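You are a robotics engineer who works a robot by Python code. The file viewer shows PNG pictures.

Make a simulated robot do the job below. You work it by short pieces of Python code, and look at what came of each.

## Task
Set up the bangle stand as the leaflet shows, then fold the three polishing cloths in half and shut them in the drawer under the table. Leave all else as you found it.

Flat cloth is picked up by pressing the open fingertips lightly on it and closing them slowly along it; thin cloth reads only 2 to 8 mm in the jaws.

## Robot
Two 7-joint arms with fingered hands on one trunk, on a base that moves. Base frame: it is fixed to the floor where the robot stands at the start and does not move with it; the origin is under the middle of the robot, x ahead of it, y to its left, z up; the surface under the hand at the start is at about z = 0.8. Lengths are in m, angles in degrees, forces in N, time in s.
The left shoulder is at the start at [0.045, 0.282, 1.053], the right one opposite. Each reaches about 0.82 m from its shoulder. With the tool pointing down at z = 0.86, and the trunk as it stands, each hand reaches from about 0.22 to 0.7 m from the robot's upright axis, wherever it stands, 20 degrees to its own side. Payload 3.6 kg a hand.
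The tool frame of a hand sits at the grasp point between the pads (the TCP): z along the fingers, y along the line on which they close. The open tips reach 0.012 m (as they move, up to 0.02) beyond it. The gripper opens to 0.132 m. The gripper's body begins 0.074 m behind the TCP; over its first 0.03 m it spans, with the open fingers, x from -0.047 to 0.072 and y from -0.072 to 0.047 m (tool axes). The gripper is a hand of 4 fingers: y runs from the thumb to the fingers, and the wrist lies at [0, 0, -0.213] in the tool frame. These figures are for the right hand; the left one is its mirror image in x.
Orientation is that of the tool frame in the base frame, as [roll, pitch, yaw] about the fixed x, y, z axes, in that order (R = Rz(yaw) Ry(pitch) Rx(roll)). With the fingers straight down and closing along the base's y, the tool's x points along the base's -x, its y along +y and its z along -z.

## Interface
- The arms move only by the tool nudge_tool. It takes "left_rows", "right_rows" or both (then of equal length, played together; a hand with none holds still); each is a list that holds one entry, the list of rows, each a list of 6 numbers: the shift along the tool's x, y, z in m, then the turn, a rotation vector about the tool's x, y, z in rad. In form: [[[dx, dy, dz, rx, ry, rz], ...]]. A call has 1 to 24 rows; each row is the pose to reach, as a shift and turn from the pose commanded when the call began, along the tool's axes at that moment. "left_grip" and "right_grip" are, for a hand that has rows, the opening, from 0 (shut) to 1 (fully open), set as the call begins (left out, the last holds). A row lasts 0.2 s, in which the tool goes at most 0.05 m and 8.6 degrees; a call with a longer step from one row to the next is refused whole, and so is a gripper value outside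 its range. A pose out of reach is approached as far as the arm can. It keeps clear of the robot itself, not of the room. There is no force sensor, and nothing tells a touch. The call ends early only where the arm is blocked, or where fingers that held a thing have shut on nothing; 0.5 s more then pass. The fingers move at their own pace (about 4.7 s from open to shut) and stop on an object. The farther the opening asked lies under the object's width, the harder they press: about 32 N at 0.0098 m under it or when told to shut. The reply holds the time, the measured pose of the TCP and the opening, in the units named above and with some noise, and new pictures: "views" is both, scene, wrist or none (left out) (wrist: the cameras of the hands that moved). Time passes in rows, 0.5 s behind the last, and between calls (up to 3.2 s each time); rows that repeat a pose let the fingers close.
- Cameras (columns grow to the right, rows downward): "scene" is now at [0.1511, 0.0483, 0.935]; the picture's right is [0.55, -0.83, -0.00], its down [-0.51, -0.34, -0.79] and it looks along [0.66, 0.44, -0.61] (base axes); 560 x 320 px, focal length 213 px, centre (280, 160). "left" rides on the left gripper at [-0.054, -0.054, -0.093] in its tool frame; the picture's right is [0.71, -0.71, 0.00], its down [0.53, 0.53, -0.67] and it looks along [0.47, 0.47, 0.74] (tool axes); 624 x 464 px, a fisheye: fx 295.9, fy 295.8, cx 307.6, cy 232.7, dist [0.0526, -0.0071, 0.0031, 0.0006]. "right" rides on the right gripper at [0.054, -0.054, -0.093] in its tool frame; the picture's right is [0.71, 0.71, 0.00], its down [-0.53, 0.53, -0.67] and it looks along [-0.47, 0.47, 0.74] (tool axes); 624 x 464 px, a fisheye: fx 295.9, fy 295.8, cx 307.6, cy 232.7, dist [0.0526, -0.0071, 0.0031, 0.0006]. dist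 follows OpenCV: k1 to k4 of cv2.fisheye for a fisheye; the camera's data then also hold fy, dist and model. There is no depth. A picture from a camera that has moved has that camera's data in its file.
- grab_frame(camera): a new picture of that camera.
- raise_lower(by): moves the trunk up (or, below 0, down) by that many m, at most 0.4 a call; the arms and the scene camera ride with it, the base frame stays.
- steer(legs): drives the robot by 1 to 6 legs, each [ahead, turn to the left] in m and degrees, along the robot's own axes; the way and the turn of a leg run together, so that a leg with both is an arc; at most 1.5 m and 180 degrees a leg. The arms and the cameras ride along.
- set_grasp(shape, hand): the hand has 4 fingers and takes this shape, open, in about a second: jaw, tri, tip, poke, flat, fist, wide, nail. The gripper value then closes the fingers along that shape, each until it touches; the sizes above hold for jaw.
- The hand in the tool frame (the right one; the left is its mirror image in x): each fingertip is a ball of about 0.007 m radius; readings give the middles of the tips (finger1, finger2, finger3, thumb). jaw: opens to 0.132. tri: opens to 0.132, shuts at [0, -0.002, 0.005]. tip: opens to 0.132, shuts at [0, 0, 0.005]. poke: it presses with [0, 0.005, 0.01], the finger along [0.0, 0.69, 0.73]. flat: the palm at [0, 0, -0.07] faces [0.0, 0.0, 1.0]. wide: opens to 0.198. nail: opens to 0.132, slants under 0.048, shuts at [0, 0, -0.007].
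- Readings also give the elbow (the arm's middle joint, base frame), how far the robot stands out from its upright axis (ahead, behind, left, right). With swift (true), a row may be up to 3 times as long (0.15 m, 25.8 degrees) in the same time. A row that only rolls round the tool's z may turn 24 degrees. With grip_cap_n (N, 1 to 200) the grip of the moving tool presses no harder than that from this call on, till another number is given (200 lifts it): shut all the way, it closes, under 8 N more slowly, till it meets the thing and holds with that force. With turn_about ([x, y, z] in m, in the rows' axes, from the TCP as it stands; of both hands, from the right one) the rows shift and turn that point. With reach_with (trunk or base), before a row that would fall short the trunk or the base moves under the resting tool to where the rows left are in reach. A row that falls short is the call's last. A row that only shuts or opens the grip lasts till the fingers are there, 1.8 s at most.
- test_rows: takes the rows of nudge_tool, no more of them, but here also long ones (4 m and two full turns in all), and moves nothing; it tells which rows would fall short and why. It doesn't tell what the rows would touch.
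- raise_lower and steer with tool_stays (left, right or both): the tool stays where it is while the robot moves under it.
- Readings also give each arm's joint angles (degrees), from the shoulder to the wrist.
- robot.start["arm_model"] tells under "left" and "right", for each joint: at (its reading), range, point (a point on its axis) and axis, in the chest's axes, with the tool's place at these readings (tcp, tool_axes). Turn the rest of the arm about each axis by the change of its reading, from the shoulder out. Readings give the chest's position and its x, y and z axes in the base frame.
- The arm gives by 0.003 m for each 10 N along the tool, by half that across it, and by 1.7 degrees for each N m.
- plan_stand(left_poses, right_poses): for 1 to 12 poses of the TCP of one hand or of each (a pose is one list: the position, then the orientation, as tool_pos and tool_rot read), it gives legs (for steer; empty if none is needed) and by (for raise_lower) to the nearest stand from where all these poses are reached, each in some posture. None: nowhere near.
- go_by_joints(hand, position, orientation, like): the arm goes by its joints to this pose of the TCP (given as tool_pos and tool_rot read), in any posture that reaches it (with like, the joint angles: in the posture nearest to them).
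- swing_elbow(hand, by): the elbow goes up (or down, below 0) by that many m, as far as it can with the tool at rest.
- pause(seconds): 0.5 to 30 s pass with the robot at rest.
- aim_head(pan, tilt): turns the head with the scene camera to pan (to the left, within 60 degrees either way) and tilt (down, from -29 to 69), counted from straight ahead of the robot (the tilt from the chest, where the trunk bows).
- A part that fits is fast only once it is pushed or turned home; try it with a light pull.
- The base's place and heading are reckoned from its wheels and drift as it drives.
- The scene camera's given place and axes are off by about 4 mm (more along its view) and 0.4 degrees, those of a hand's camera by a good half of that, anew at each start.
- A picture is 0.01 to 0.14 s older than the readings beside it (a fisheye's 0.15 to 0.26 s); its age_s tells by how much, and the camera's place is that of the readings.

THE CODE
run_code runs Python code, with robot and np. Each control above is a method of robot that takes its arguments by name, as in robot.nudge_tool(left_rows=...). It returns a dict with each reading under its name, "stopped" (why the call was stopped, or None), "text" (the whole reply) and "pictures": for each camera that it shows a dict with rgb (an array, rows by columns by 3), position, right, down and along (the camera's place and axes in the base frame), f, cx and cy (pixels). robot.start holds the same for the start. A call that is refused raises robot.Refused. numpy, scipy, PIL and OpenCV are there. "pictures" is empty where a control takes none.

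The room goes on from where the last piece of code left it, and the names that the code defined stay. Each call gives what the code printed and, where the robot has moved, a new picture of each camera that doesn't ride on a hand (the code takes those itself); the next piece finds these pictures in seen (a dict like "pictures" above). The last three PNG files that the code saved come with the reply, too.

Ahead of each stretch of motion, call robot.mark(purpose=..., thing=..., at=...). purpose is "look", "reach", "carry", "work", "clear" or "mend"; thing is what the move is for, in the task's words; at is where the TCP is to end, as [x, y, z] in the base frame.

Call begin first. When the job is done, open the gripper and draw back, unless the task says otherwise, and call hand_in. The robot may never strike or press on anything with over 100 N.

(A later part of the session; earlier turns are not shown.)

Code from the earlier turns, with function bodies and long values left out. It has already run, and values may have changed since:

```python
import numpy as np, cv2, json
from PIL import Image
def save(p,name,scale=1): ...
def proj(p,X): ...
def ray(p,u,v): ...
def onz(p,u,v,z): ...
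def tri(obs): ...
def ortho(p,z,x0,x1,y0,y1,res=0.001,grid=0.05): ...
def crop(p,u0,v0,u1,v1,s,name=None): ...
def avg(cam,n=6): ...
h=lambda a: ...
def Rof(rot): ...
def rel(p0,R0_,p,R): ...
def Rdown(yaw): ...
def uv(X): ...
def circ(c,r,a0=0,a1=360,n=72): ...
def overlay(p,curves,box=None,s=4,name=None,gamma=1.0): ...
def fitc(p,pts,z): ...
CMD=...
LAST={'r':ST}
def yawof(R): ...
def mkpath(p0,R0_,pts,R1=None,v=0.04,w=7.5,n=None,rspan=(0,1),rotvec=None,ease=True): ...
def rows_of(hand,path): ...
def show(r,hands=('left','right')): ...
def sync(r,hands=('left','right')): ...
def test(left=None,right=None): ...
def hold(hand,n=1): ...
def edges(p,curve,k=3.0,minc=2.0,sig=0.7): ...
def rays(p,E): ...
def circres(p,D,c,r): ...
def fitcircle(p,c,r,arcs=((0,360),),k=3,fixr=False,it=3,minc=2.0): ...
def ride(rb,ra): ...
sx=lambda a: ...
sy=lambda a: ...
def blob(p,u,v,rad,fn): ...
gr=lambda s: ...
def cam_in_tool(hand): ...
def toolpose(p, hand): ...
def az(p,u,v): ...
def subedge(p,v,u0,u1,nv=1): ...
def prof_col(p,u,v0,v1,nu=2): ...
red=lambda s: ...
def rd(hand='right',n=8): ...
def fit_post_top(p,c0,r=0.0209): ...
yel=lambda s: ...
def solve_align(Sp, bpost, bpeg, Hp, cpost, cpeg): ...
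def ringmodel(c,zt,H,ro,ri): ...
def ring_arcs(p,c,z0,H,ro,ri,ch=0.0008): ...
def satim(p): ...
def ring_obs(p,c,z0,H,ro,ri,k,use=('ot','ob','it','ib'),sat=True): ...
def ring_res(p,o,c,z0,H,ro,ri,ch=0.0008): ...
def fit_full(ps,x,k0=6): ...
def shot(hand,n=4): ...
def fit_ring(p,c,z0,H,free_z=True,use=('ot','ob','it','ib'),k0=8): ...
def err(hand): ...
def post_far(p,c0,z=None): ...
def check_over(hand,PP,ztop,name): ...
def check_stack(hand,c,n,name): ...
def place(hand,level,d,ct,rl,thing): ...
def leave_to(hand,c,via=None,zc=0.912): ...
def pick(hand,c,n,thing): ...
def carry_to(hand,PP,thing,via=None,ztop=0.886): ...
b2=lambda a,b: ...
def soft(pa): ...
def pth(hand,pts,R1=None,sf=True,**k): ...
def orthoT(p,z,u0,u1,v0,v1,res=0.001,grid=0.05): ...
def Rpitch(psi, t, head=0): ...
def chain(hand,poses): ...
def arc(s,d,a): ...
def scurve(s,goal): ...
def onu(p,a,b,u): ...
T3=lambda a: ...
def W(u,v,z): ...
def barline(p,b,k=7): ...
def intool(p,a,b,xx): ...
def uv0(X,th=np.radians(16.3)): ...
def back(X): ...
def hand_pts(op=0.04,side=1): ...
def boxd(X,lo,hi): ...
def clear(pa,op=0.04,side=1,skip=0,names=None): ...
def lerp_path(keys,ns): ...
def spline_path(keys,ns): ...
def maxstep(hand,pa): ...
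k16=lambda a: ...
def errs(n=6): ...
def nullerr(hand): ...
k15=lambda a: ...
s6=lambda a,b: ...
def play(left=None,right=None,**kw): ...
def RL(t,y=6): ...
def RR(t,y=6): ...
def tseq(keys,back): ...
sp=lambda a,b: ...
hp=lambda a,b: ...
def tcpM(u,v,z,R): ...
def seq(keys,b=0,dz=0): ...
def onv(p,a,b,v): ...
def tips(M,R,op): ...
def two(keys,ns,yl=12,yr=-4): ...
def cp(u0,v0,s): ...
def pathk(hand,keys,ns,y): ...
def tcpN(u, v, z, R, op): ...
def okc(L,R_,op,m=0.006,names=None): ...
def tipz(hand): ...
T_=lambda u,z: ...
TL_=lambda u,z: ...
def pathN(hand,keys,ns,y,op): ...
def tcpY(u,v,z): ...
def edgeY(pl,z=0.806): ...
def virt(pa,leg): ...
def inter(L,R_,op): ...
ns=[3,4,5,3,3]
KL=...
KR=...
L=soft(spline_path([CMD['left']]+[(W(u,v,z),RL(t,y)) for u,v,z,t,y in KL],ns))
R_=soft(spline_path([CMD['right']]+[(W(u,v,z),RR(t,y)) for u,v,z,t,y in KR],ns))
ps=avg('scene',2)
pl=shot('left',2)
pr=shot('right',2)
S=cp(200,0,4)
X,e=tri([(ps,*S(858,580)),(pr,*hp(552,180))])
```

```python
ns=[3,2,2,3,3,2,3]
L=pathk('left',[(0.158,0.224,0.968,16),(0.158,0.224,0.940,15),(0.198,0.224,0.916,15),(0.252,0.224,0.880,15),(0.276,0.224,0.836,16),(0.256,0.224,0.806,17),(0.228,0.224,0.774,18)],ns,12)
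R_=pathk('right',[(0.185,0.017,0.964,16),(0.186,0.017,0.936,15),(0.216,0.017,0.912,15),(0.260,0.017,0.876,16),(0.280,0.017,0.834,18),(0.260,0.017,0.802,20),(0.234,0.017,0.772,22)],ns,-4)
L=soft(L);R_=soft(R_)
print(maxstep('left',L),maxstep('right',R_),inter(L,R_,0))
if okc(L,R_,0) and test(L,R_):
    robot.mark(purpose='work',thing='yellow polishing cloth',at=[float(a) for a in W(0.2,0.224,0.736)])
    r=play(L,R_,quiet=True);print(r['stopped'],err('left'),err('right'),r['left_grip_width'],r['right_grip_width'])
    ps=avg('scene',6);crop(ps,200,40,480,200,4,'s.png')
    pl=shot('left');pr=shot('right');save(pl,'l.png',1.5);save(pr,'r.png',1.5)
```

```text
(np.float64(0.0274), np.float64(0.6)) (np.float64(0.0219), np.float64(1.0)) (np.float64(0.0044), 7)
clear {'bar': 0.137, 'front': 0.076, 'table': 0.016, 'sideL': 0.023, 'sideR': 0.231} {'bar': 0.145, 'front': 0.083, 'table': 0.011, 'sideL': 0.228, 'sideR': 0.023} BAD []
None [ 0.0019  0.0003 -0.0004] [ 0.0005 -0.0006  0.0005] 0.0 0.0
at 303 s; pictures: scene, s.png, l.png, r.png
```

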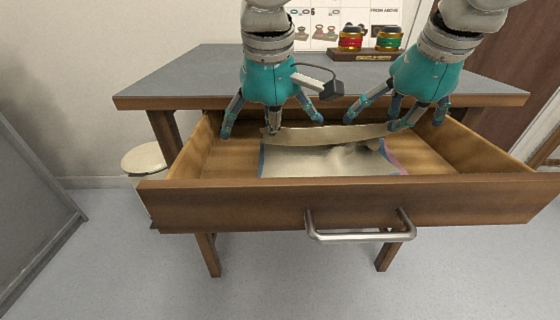

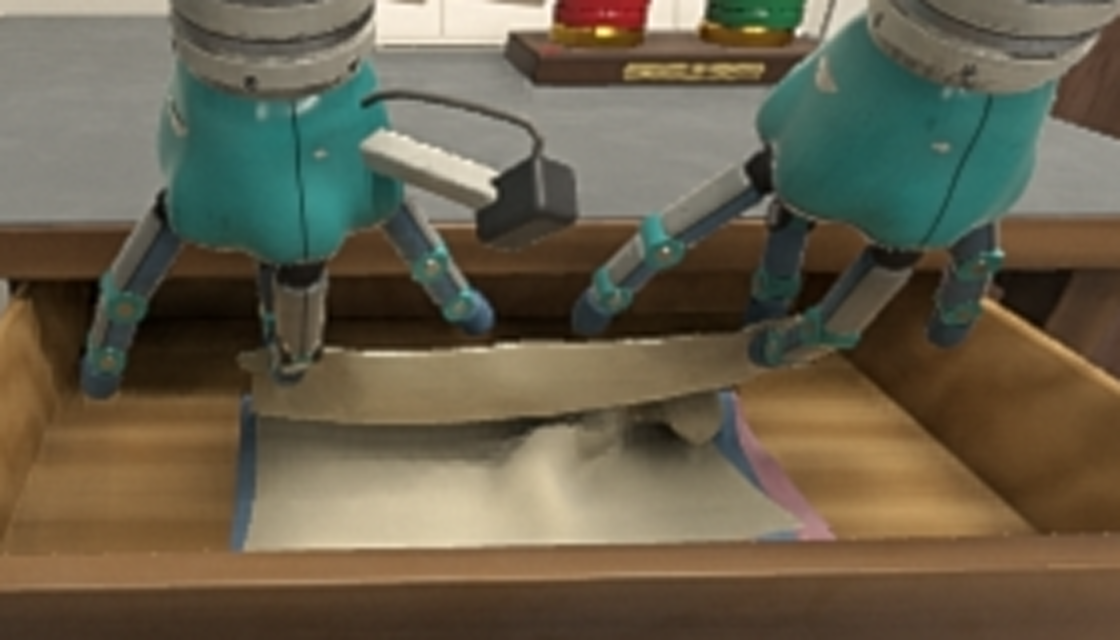

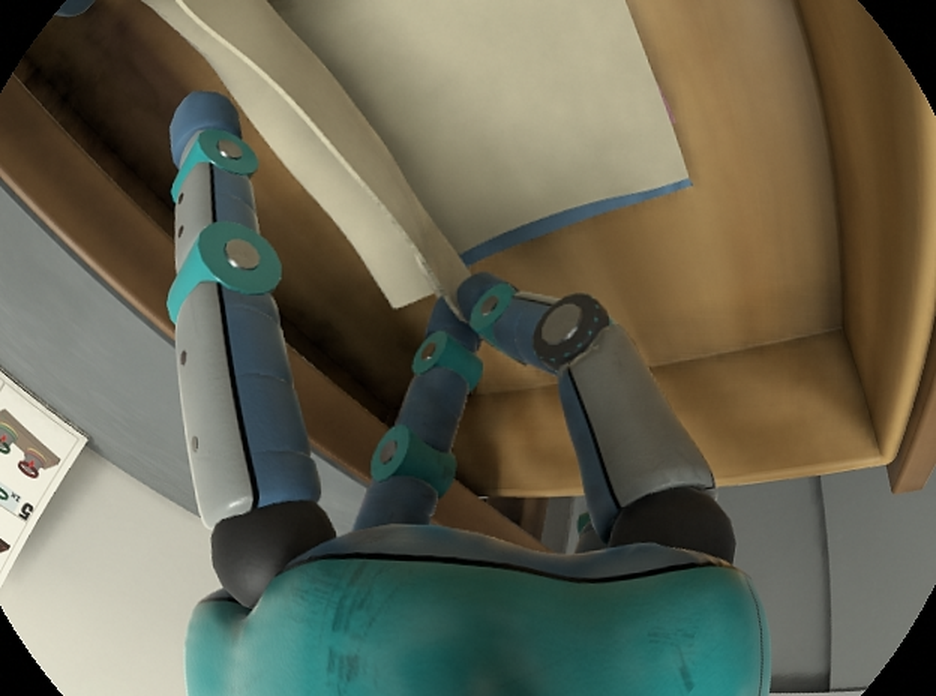

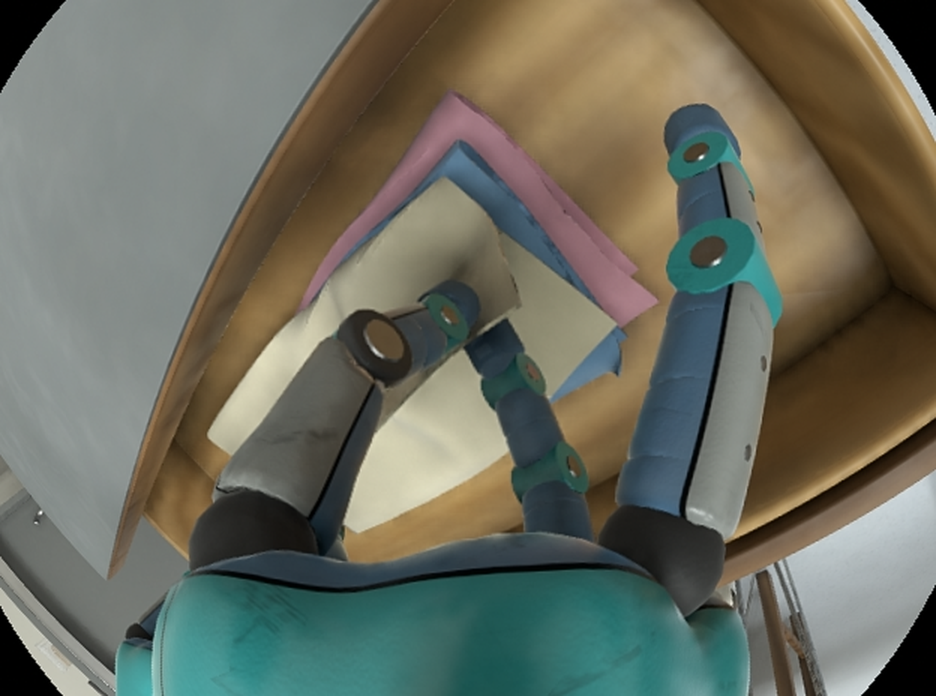

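```python
for z in (0.70,0.708): print(z,'BL',uv(onz(pl,*hp(689,181),z)).round(4),'edge',uv(onz(pl,*hp(628,5),z)).round(4),'BR',uv(onz(pr,*hp(617,325),z)).round(4),'mid',uv(onz(pr,*hp(490,465),z)).round(4),uv(onz(pr,*hp(358,530),z)).round(4))
for z in (0.712,0.722): print(z,'foldL',uv(onz(pl,*hp(393,307),z)).round(4),'foldR',uv(onz(pr,*hp(445,178),z)).round(4),'fold mid',uv(onz(pr,*hp(330,280),z)).round(4),uv(onz(pr,*hp(208,435),z)).round(4),'sideR',uv(onz(pr,*hp(500,232),z)).round(4))
print(uv(pl['tcp']).round(4),uv(pr['tcp']).round(4))
pr=shot('right',10);ps=avg('scene',10)
crop(pr,180,50,450,290,4,'r.png');crop(ps,250,110,420,185,8,'s.png');
```

```text
0.7 BL [0.1677 0.2428 0.7   ] edge [0.1643 0.1784 0.7   ] BR [0.183  0.0013 0.7   ] mid [0.1605 0.1021 0.7   ] [0.1682 0.2299 0.7   ]
0.708 BL [0.1674 0.2382 0.708 ] edge [0.1642 0.1773 0.708 ] BR [ 0.1858 -0.0006  0.708 ] mid [0.1643 0.0957 0.708 ] [0.1716 0.2177 0.708 ]
0.712 foldL [0.3126 0.2492 0.712 ] foldR [0.2747 0.0082 0.712 ] fold mid [0.2844 0.08   0.712 ] [0.2925 0.2546 0.712 ] sideR [0.245  0.0078 0.712 ]
0.722 foldL [0.3017 0.2425 0.722 ] foldR [0.273  0.0053 0.722 ] fold mid [0.2821 0.0728 0.722 ] [0.2896 0.2369 0.722 ] sideR [0.2451 0.0049 0.722 ]
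[0.2294 0.2231 0.774 ] [0.2346 0.017  0.7729]
at 303 s; pictures: r.png, s.png
```

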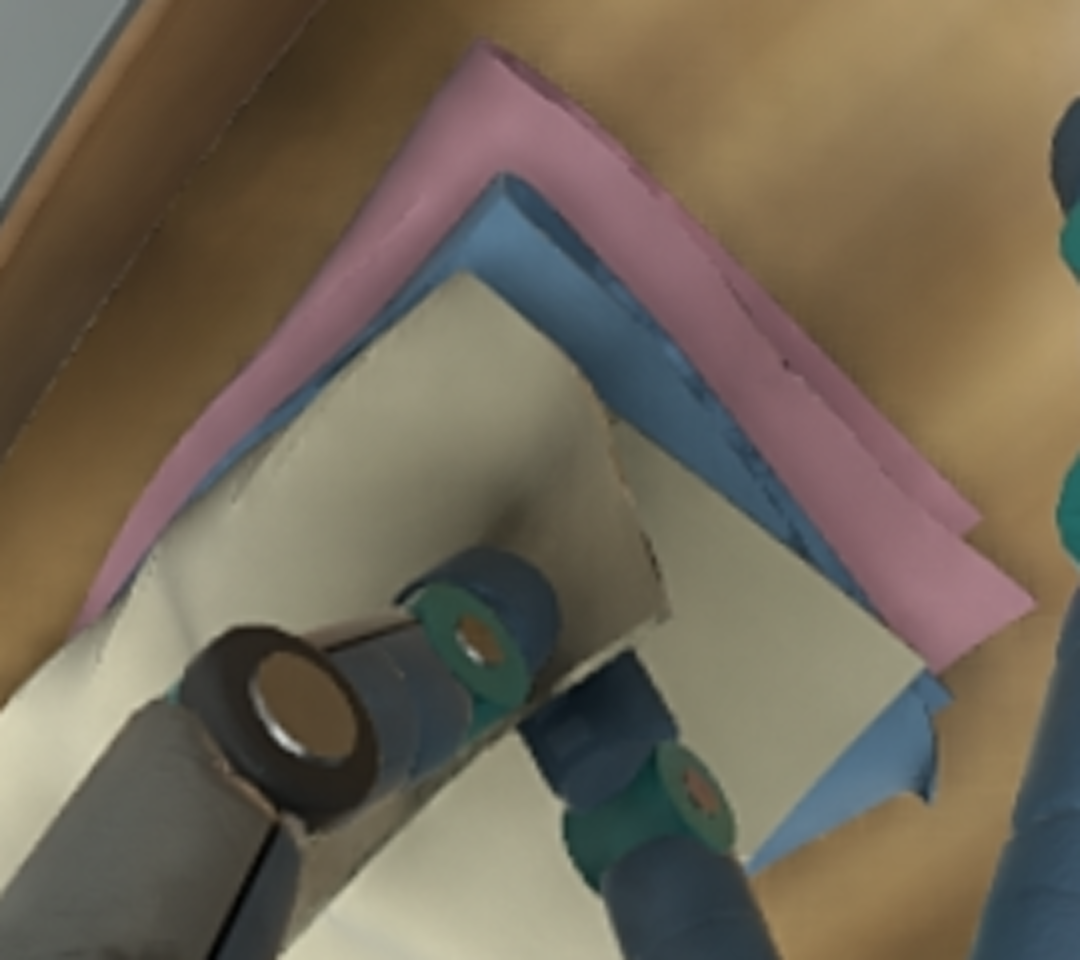

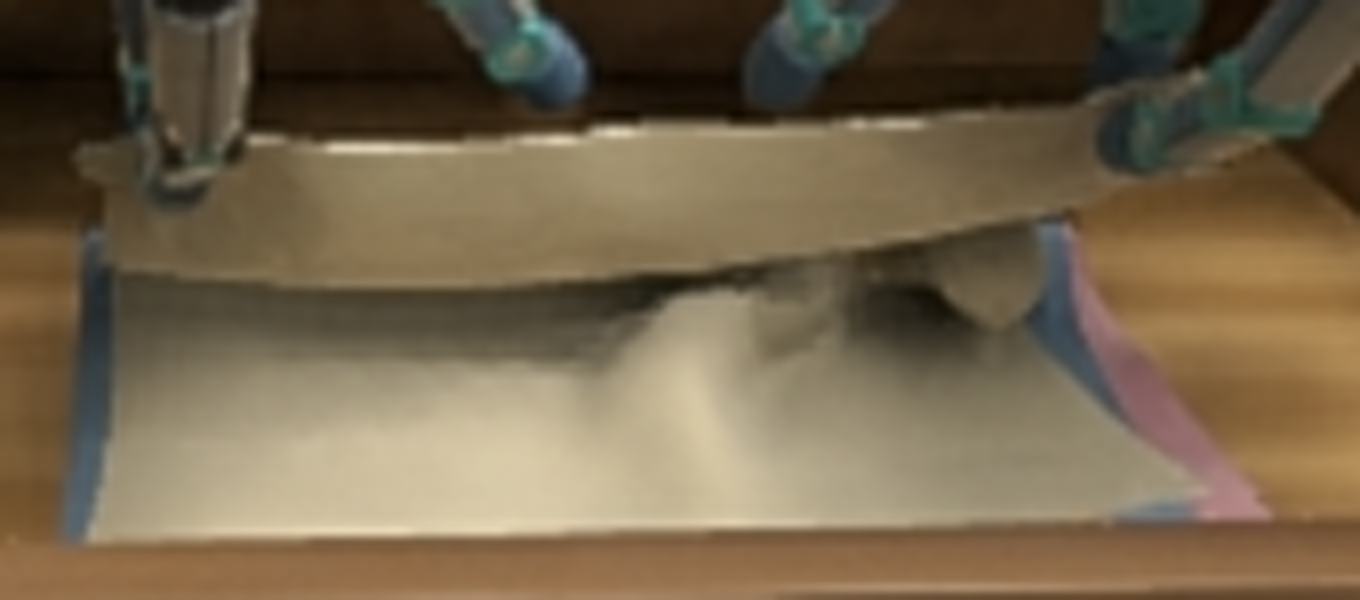

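```python
S8=cp(250,110,8);print('piece tip',uv(onz(ps,*S8(1000,328),0.708)).round(3),'bump',uv(onz(ps,*S8(700,295),0.725)).round(3),uv(onz(ps,*S8(720,480),0.71)).round(3))
ns=[3,4]
L=soft(pathk('left',[(0.250,0.226,0.825,17),(0.280,0.228,0.872,15)],ns,12))
R_=soft(pathk('right',[(0.250,0.014,0.825,19),(0.280,0.013,0.872,16)],ns,-4))
if okc(L,R_,0) and test(L,R_):
    robot.mark(purpose='mend',thing='yellow polishing cloth',at=[float(a) for a in L[-1][0]])
    r=play(L,R_,quiet=True);print(r['stopped'],err('left'),err('right'),r['left_grip_width'],r['right_grip_width'])
    ps=avg('scene',6);crop(ps,220,30,460,190,5,'s.png')
    pl=shot('left');pr=shot('right');save(pl,'l.png',1.5);save(pr,'r.png',1.5)
```

```text
piece tip [0.25  0.024 0.708] bump [0.24  0.104 0.725] [0.189 0.109 0.71 ]
clear {'bar': 0.157, 'front': 0.096, 'table': 0.029, 'sideL': 0.032, 'sideR': 0.234} {'bar': 0.16, 'front': 0.096, 'table': 0.032, 'sideL': 0.231, 'sideR': 0.032} BAD []
None [ 0.0016 -0.0007 -0.0002] [0.0001 0.     0.0009] 0.0 0.0
at 305 s; pictures: scene, s.png, l.png, r.png
```

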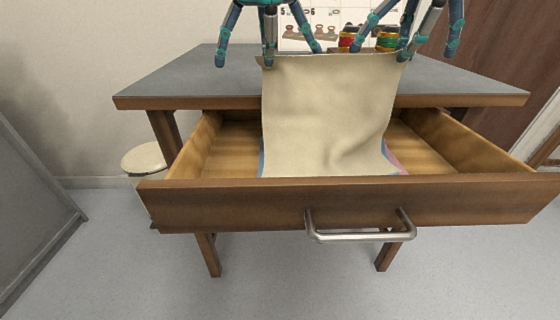

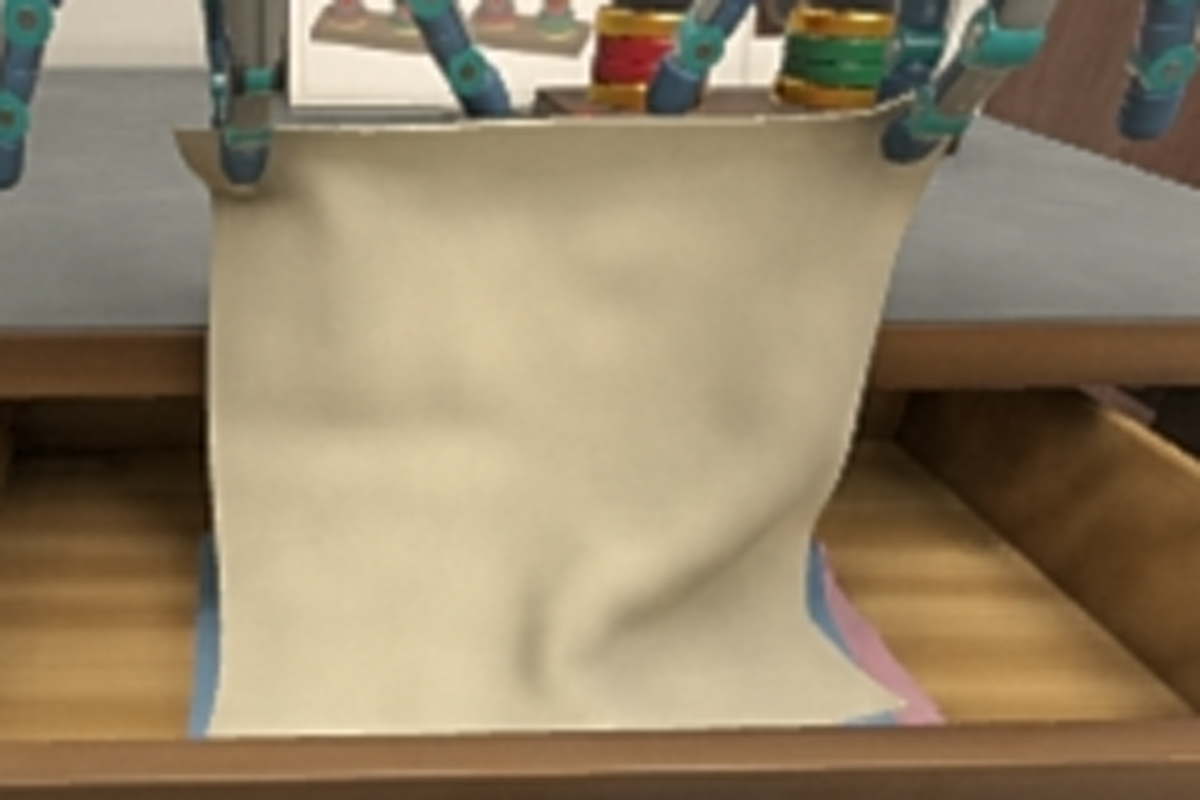

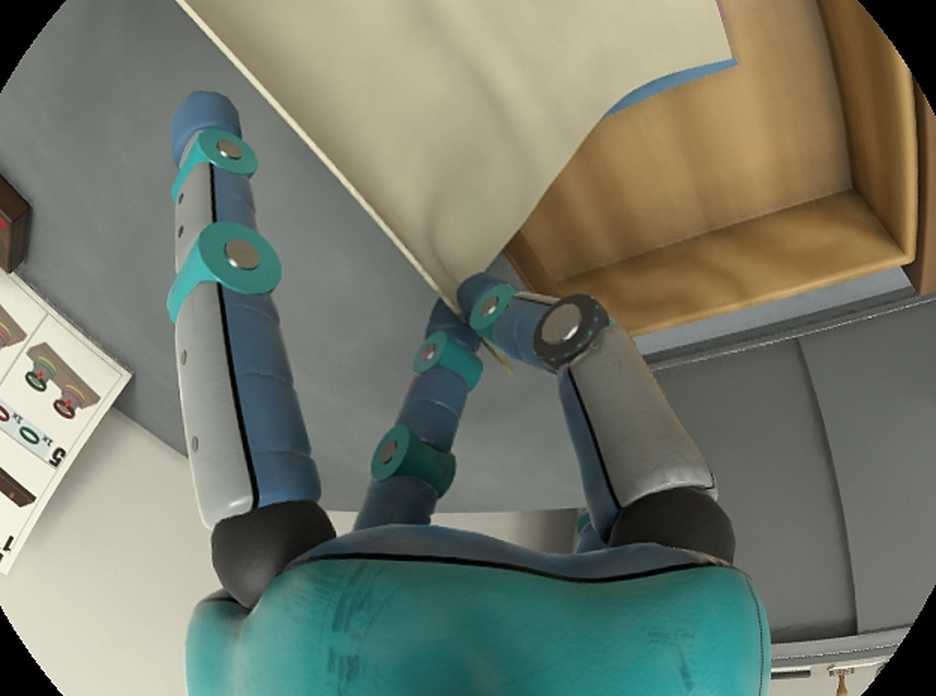

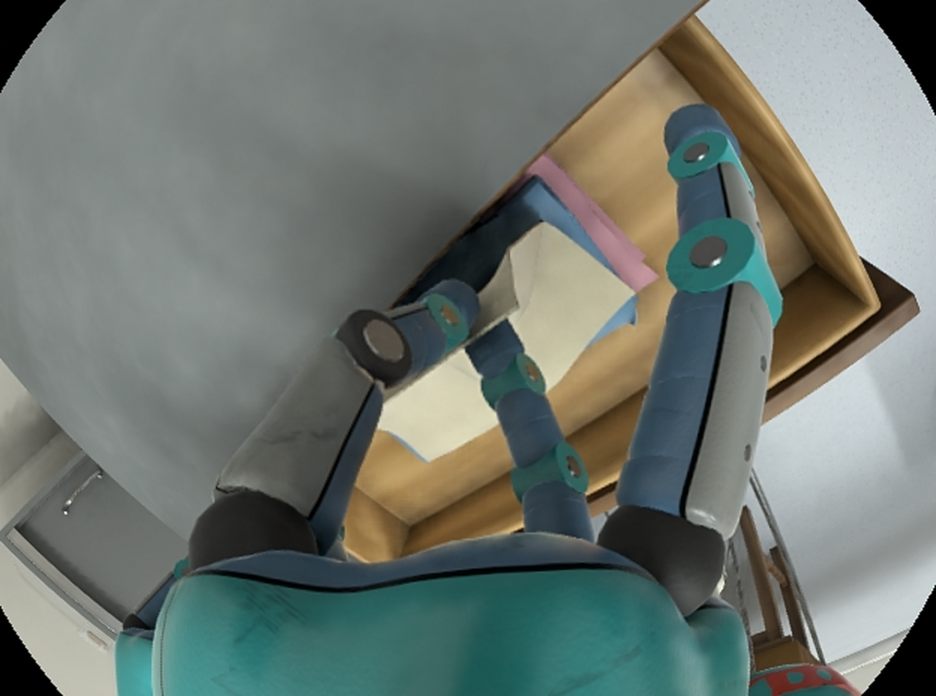

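```python
L=soft(pathk('left',[(0.284,0.230,0.892,15)],[3],12))
R_=soft(pathk('right',[(0.286,0.014,0.892,16)],[3],-4))
if okc(L,R_,0) and test(L,R_):
    r=play(L,R_,quiet=True);print(r['stopped'],err('left'),err('right'),r['left_grip_width'],r['right_grip_width'])
    ps=avg('scene',6);crop(ps,220,30,460,190,5,'s.png')
    pl=shot('left');pr=shot('right');save(pl,'l.png',1.5);save(pr,'r.png',1.5)
```

```text
clear {'bar': 0.252, 'front': 0.186, 'table': 0.066, 'sideL': 0.108, 'sideR': 0.265} {'bar': 0.252, 'front': 0.186, 'table': 0.066, 'sideL': 0.26, 'sideR': 0.111} BAD []
None [ 0.0015 -0.0008 -0.0001] [-0.0004  0.      0.0007] 0.0 0.0
at 306 s; pictures: scene, s.png, l.png, r.png
```

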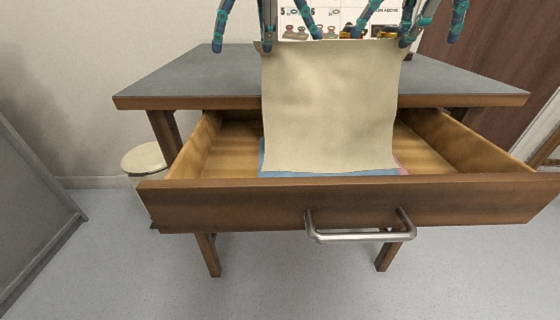

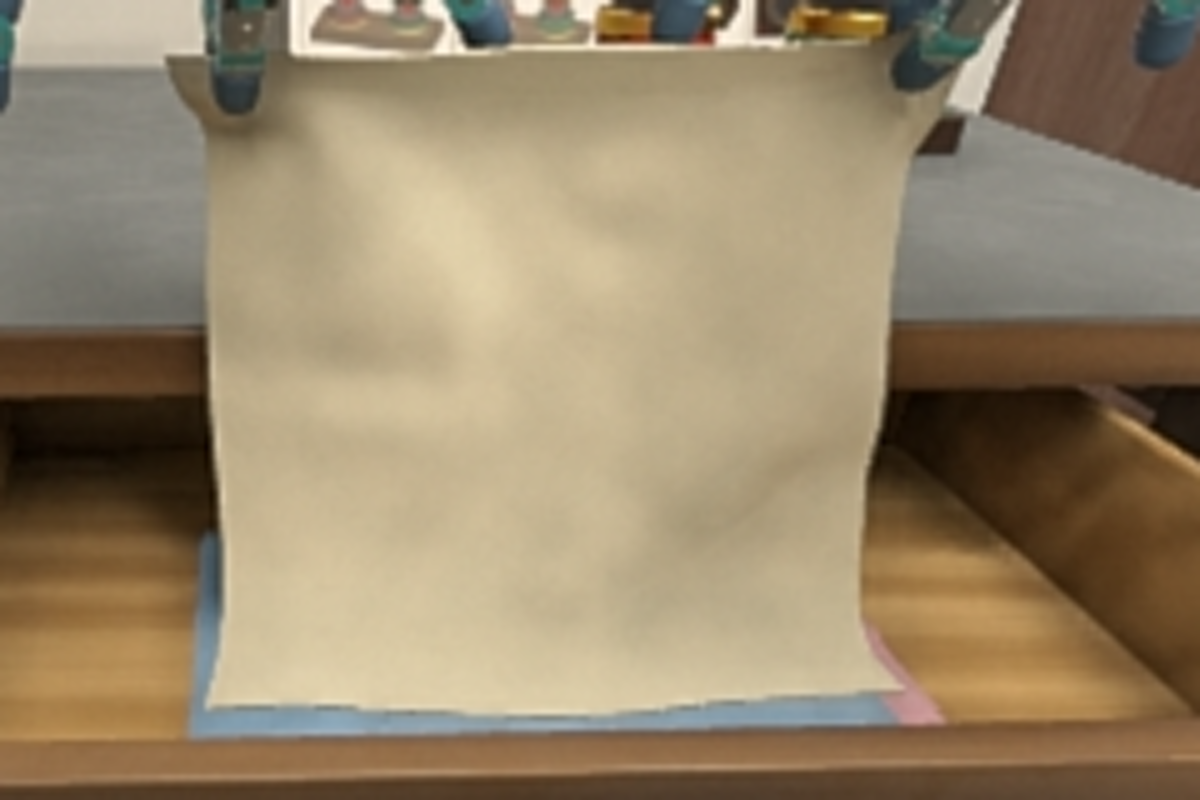

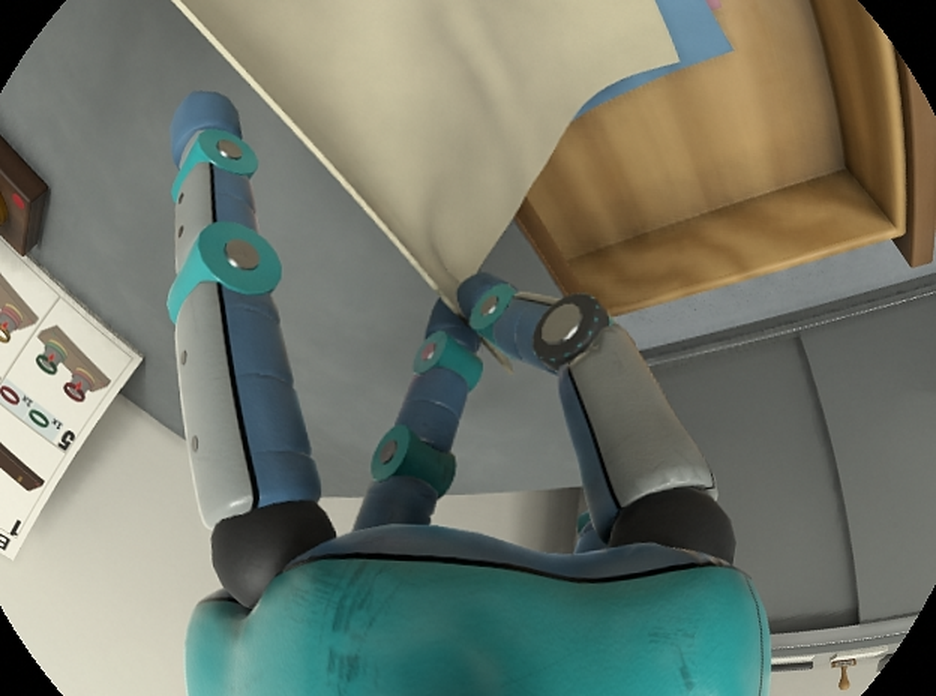

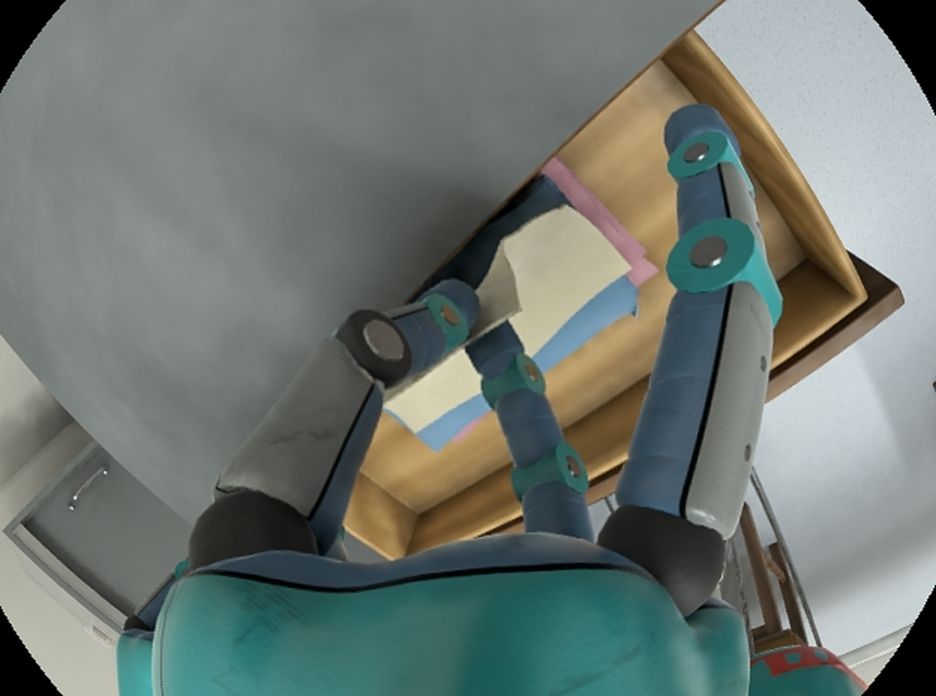

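```python
print('BL',uv(onz(pl,*hp(680,62),0.705)).round(4),'BR',uv(onz(pr,*hp(632,271),0.707)).round(4),'mid',uv(onz(pr,*hp(530,360),0.707)).round(4))
ns=[3,2,2,3]
KL=[(0.285,0.229,0.850,28,7),(0.273,0.227,0.815,36,4),(0.262,0.226,0.788,35,4),(0.238,0.225,0.762,28,6)]
KR=[(0.286,0.015,0.848,30,-2),(0.274,0.015,0.812,40,-1),(0.264,0.015,0.786,40,-1),(0.242,0.015,0.760,32,-2)]
L=soft(spline_path([CMD['left']]+[(W(u,v,z),RL(t,y)) for u,v,z,t,y in KL],ns))
R_=soft(spline_path([CMD['right']]+[(W(u,v,z),RR(t,y)) for u,v,z,t,y in KR],ns))
print(maxstep('left',L),maxstep('right',R_),inter(L,R_,0))
if okc(L,R_,0,0.004) and test(L,R_):
    robot.mark(purpose='work',thing='yellow polishing cloth',at=[float(a) for a in W(0.215,0.225,0.737)])
    r=play(L,R_,quiet=True);print(r['stopped'],err('left'),err('right'),r['left_grip_width'],r['right_grip_width'])
    ps=avg('scene',6);crop(ps,220,70,460,190,5,'s.png')
    pl=shot('left');pr=shot('right');save(pl,'l.png',1.5);save(pr,'r.png',1.5)
```

```text
BL [0.1978 0.2392 0.705 ] BR [ 0.1956 -0.004   0.707 ] mid [0.1895 0.0984 0.707 ]
(np.float64(0.0189), np.float64(5.4)) (np.float64(0.0192), np.float64(6.2)) (np.float64(0.0052), 10)
clear {'bar': 0.106, 'front': 0.045, 'table': 0.008, 'sideL': 0.019, 'sideR': 0.23} {'bar': 0.133, 'front': 0.067, 'table': 0.006, 'sideL': 0.229, 'sideR': 0.019} BAD []
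None [ 0.0024  0.0001 -0.0002] [ 0.0004 -0.0006  0.0004] 0.0 0.0
at 309 s; pictures: scene, s.png, l.png, r.png
```

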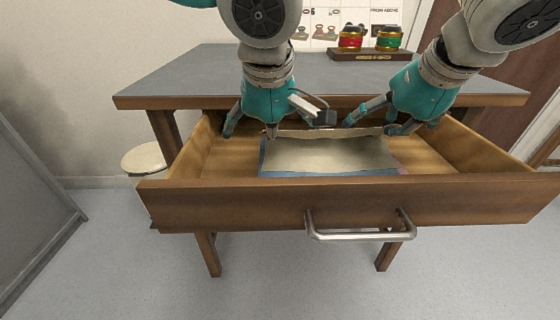

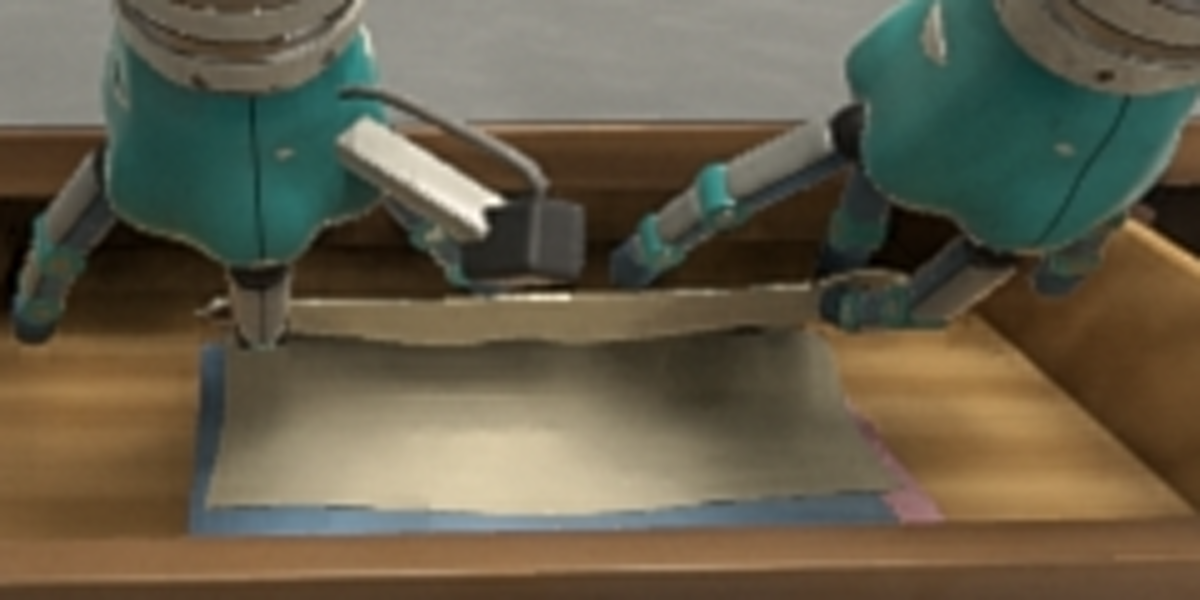

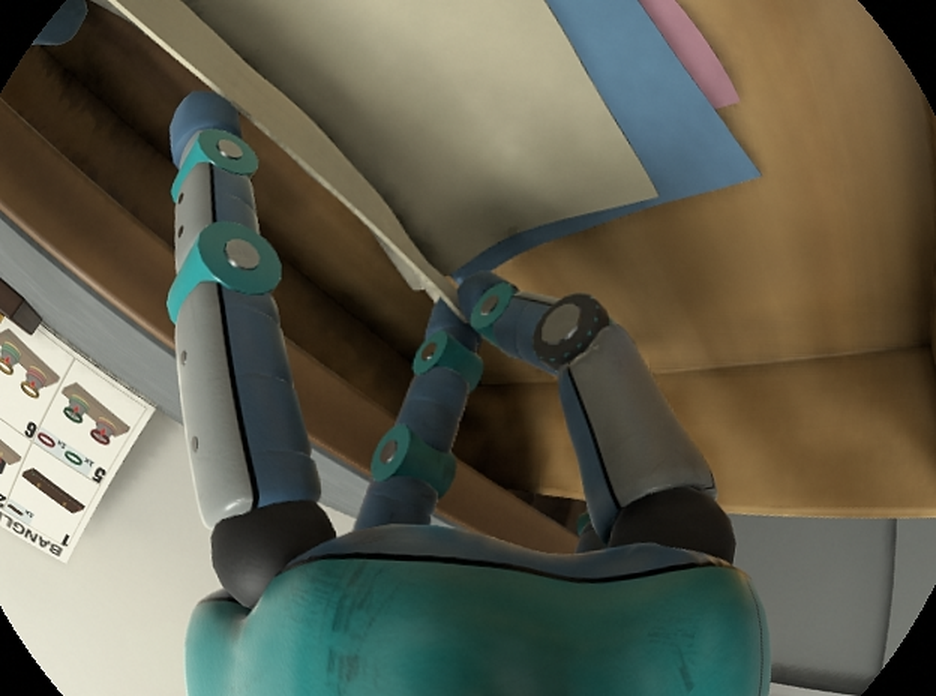

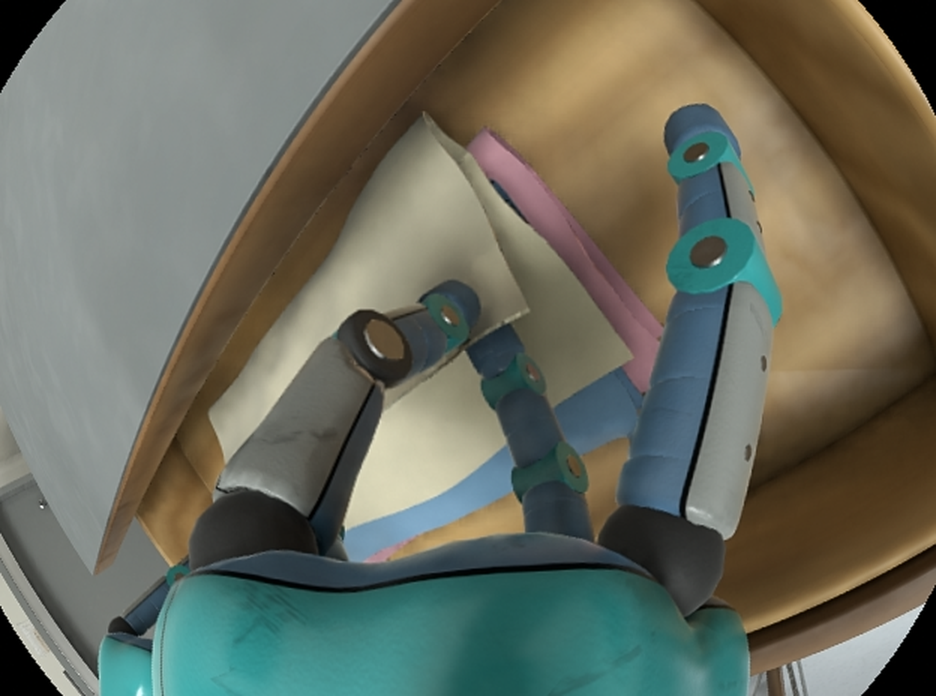

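```python
print('BL',uv(onz(pl,*hp(660,197),0.704)).round(4),'BR',uv(onz(pr,*hp(634,356),0.707)).round(4),'mid',uv(onz(pr,*hp(490,455),0.707)).round(4))
for z in (0.71,0.72): print(z,'foldR',uv(onz(pr,*hp(425,112),z)).round(4),'mid',uv(onz(pr,*hp(320,265),z)).round(4),'foldL',uv(onz(pr,*hp(208,410),z)).round(4),uv(onz(pl,*hp(420,290),z)).round(4))
ns=[2,2]
L=spline_path([CMD['left'],(W(0.222,0.224,0.747),RL(26,7)),(W(0.211,0.224,0.733),RL(24,8))],ns)
R_=spline_path([CMD['right'],(W(0.223,0.014,0.747),RR(30,-2)),(W(0.209,0.013,0.734),RR(28,-2))],ns)
L2=[(W(0.211,0.224,0.733),RL(24,8))]*2+[(W(0.209,0.224,0.735),RL(23,9)),(W(0.205,0.224,0.738),RL(21,10)),(W(0.198,0.224,0.744),RL(18,12)),(W(0.191,0.224,0.755),RL(16,12)),(W(0.189,0.224,0.778),RL(16,12)),(W(0.189,0.224,0.80),RL(17,12)),(W(0.189,0.224,0.806),RL(17,12))]
R2=[(W(0.209,0.013,0.734),RR(28,-2))]*2+[(W(0.207,0.013,0.737),RR(27,-3)),(W(0.203,0.013,0.740),RR(25,-4)),(W(0.197,0.013,0.746),RR(22,-4)),(W(0.191,0.013,0.757),RR(20,-4)),(W(0.189,0.013,0.778),RR(19,-4)),(W(0.189,0.013,0.80),RR(19,-4)),(W(0.189,0.013,0.806),RR(19,-4))]
print(inter(L2[2:],R2[2:],0.035))
if okc(L,R_,0) and okc(L2,R2,0.035) and test(L+L2,R_+R2):
    r=play(L,R_,quiet=True);print(r['stopped'],err('left'),err('right'))
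    pl=shot('left');pr=shot('right');save(pl,'l.png',1.5);save(pr,'r.png',1.5)
```

```text
BL [0.1983 0.2396 0.704 ] BR [ 0.1963 -0.0065  0.707 ] mid [0.193  0.0706 0.707 ]
0.71 foldR [ 0.317  -0.0045  0.71  ] mid [0.3081 0.0782 0.71  ] foldL [0.3118 0.2305 0.71  ] [0.3182 0.2443 0.71  ]
0.72 foldR [ 0.3119 -0.0068  0.72  ] mid [0.3035 0.0706 0.72  ] foldL [0.307  0.2131 0.72  ] [0.3036 0.237  0.72  ]
(np.float64(0.0087), 0)
clear {'bar': 0.077, 'front': 0.016, 'table': 0.041, 'sideL': 0.02, 'sideR': 0.229} {'bar': 0.099, 'front': 0.031, 'table': 0.041, 'sideL': 0.23, 'sideR': 0.017} BAD []
clear {'bar': 0.077, 'front': 0.016, 'table': 0.041, 'sideL': 0.021, 'sideR': 0.229} {'bar': 0.087, 'front': 0.022, 'table': 0.046, 'sideL': 0.231, 'sideR': 0.017} BAD []
None [ 0.0015 -0.     -0.0004] [ 0.0006 -0.0004  0.0002]
at 311 s; pictures: scene, l.png, r.png
```

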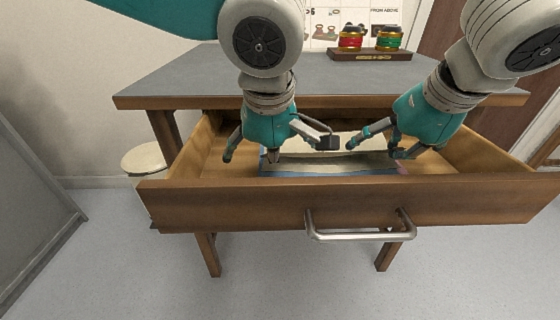

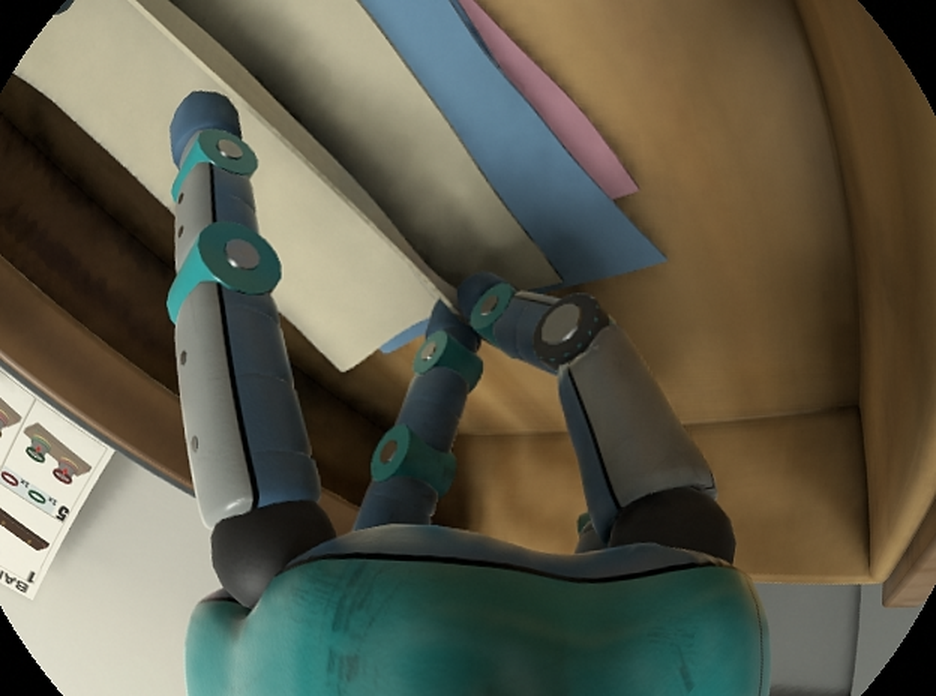

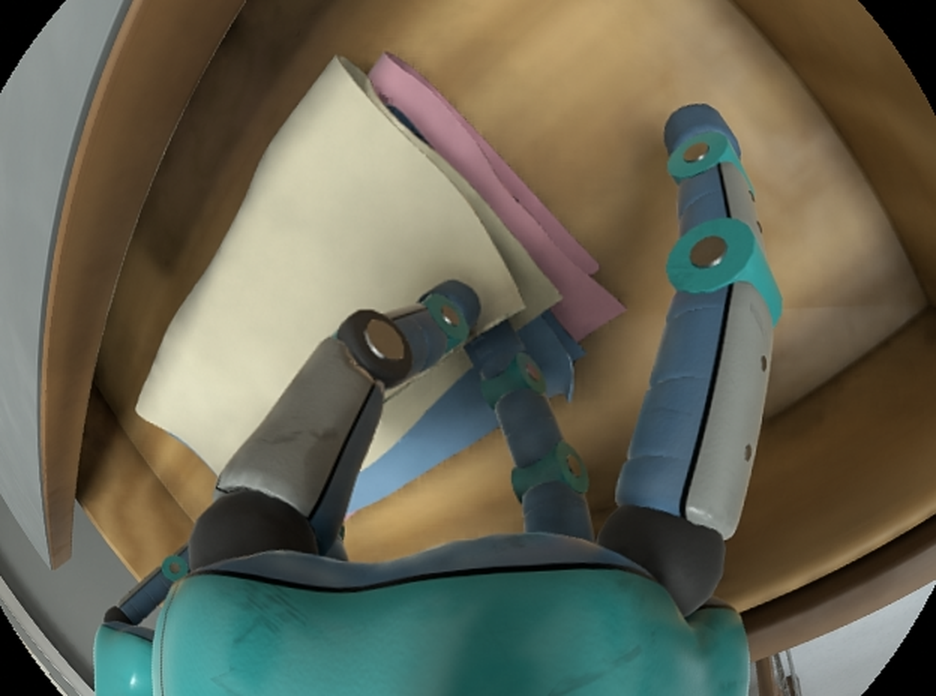

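```python
robot.mark(purpose='clear',thing='yellow polishing cloth',at=[float(a) for a in L2[-1][0]])
r=play(L2,R2,lg=0.035,rg=0.035,quiet=True);print(r['stopped'],err('left'),err('right'))
ps=avg('scene',6);crop(ps,220,70,460,190,5,'s.png')
pl=shot('left');pr=shot('right');save(pr,'r.png',1.5)
Image.fromarray(np.hstack([orthoT(pl,0.71,0.12,0.36,-0.05,0.29,0.0006),orthoT(pr,0.71,0.12,0.36,-0.05,0.29,0.0006)])).save('o.png')
```

```text
None [ 0.0014 -0.0002 -0.0003] [ 0.0011 -0.0006  0.0006]
at 314 s; pictures: scene, s.png, r.png, o.png
```

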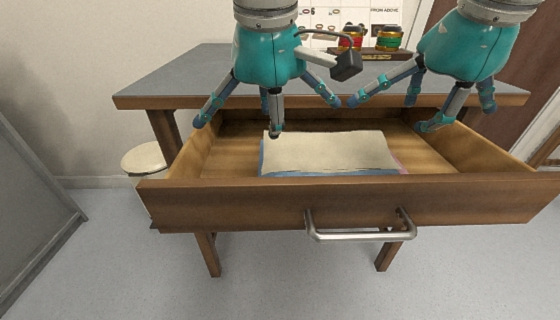

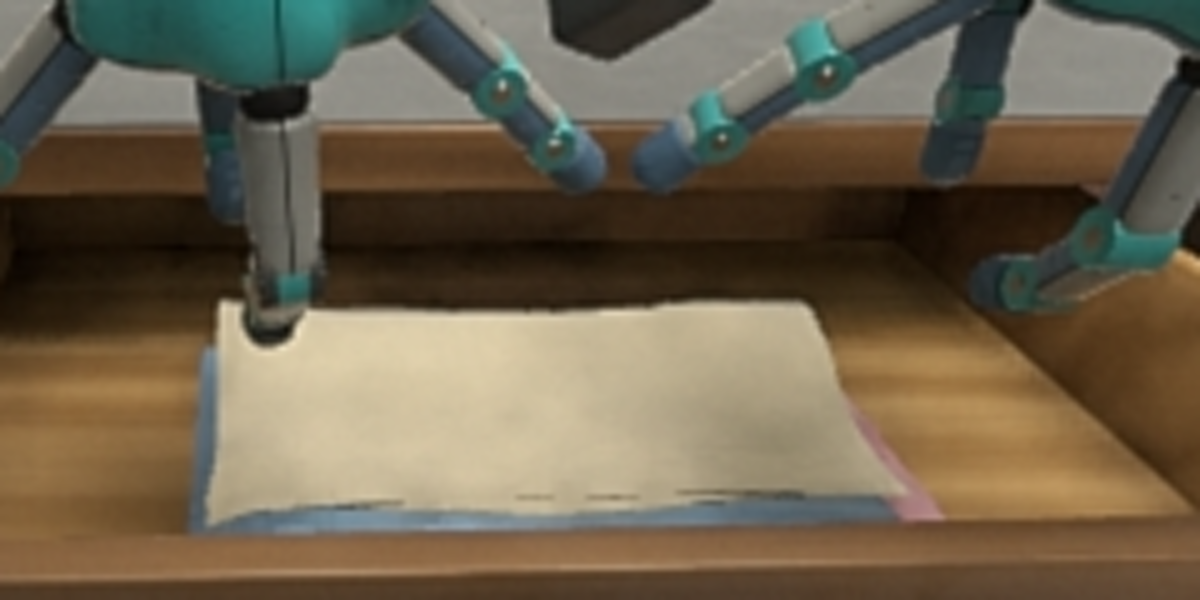

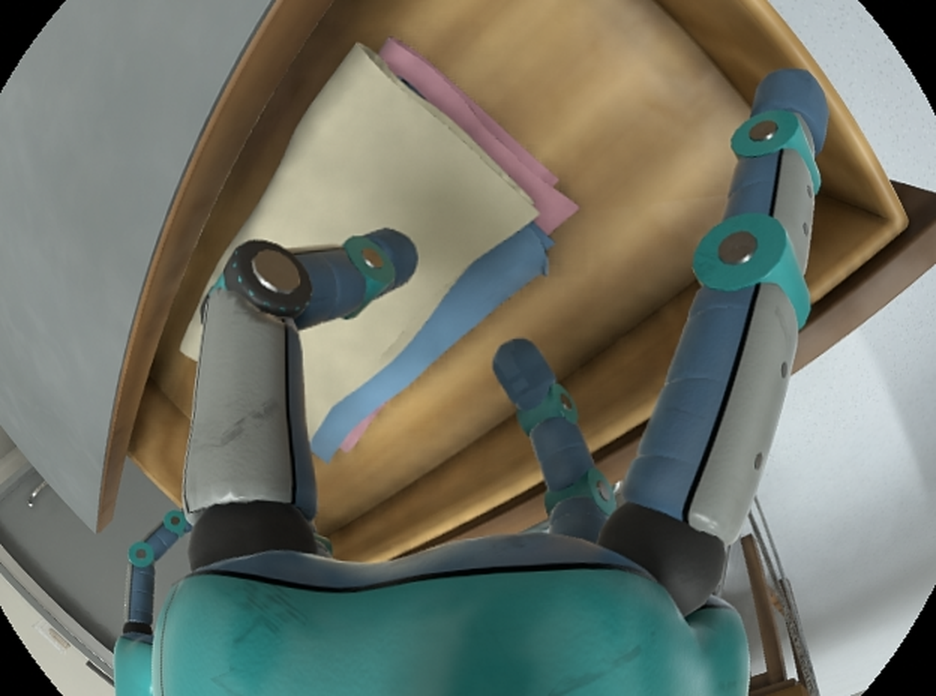

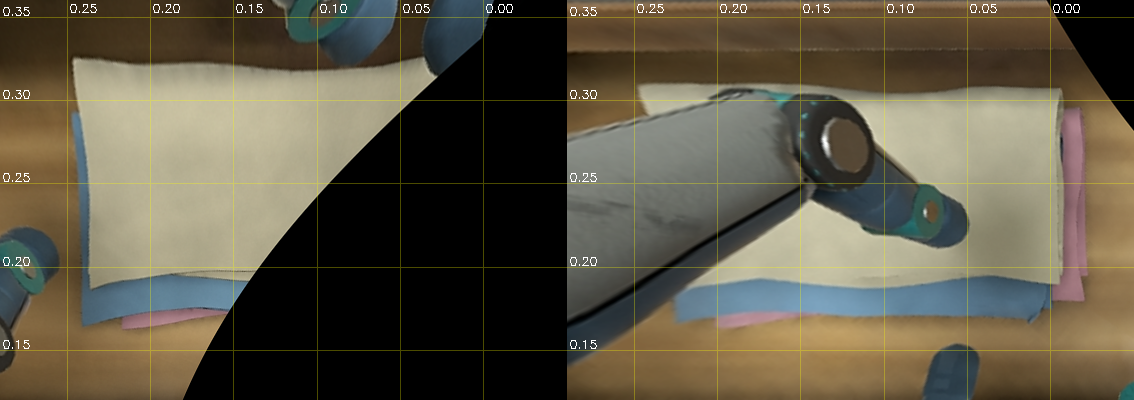

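```python
ps=avg('scene',10);crop(ps,280,170,450,260,6,'s.png')
for z in (0.715,0.722): print(z,[uv(onz(ps,*q,z)).round(4).tolist() for q in [(322,237.5),(365,236),(405,234),(307,212),(398,210)]])
print('panel top',[uv(onz(ps,*q,0.771)).round(4).tolist() for q in [(250,186),(450,181),(250,178),(450,175)]])
hd_=np.radians(LAST['r']['robot x, y, heading'][2]);FW=np.array([np.cos(hd_),np.sin(hd_),0])
for b in (0.08,0.1,0.12,0.14):
    pa=[(W(0.03,0.06,0.83),RR(25,0)),(W(0.015,0.11,0.76),RR(55,0)),(W(0.02,0.119,0.717),RR(75,0)),(W(0.07,0.119,0.715),RR(80,0)),(W(0.2,0.119,0.715),RR(83,0)),(W(0.335,0.119,0.715),RR(85,0))]
    print('== back',b,test(right=virt(pa,[-b,0])))
```

```text
0.715 [[0.0537, 0.1656, 0.715], [0.0544, 0.1136, 0.715], [0.0559, 0.0642, 0.715], [0.0926, 0.1785, 0.715], [0.093, 0.0551, 0.715]]
0.722 [[0.049, 0.1673, 0.722], [0.0497, 0.1169, 0.722], [0.0512, 0.0691, 0.722], [0.0868, 0.1798, 0.722], [0.0871, 0.0602, 0.722]]
panel top [[0.0852, 0.2494, 0.771], [0.0878, 0.0139, 0.771], [0.0992, 0.2506, 0.771], [0.0986, 0.0066, 0.771]]
right hand would fall short: row 2, 3, 4, 5, 6 (row 2: the arm would meet the robot's body; short by 0.064 m and 22.0 degrees; another posture of the arm reaches the last pose; with reach_with the robot looks for a place from which the rows are in reach)
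right fingertips at the last pose, as now bent (base frame): [[0.381, 0.146, 0.716], [0.364, 0.24, 0.691], [0.325, 0.329, 0.716], [0.369, 0.242, 0.739]]
== back 0.08 False
== back 0.1 True
== back 0.12 True
== back 0.14 True
at 314 s; pictures: scene, s.png
```

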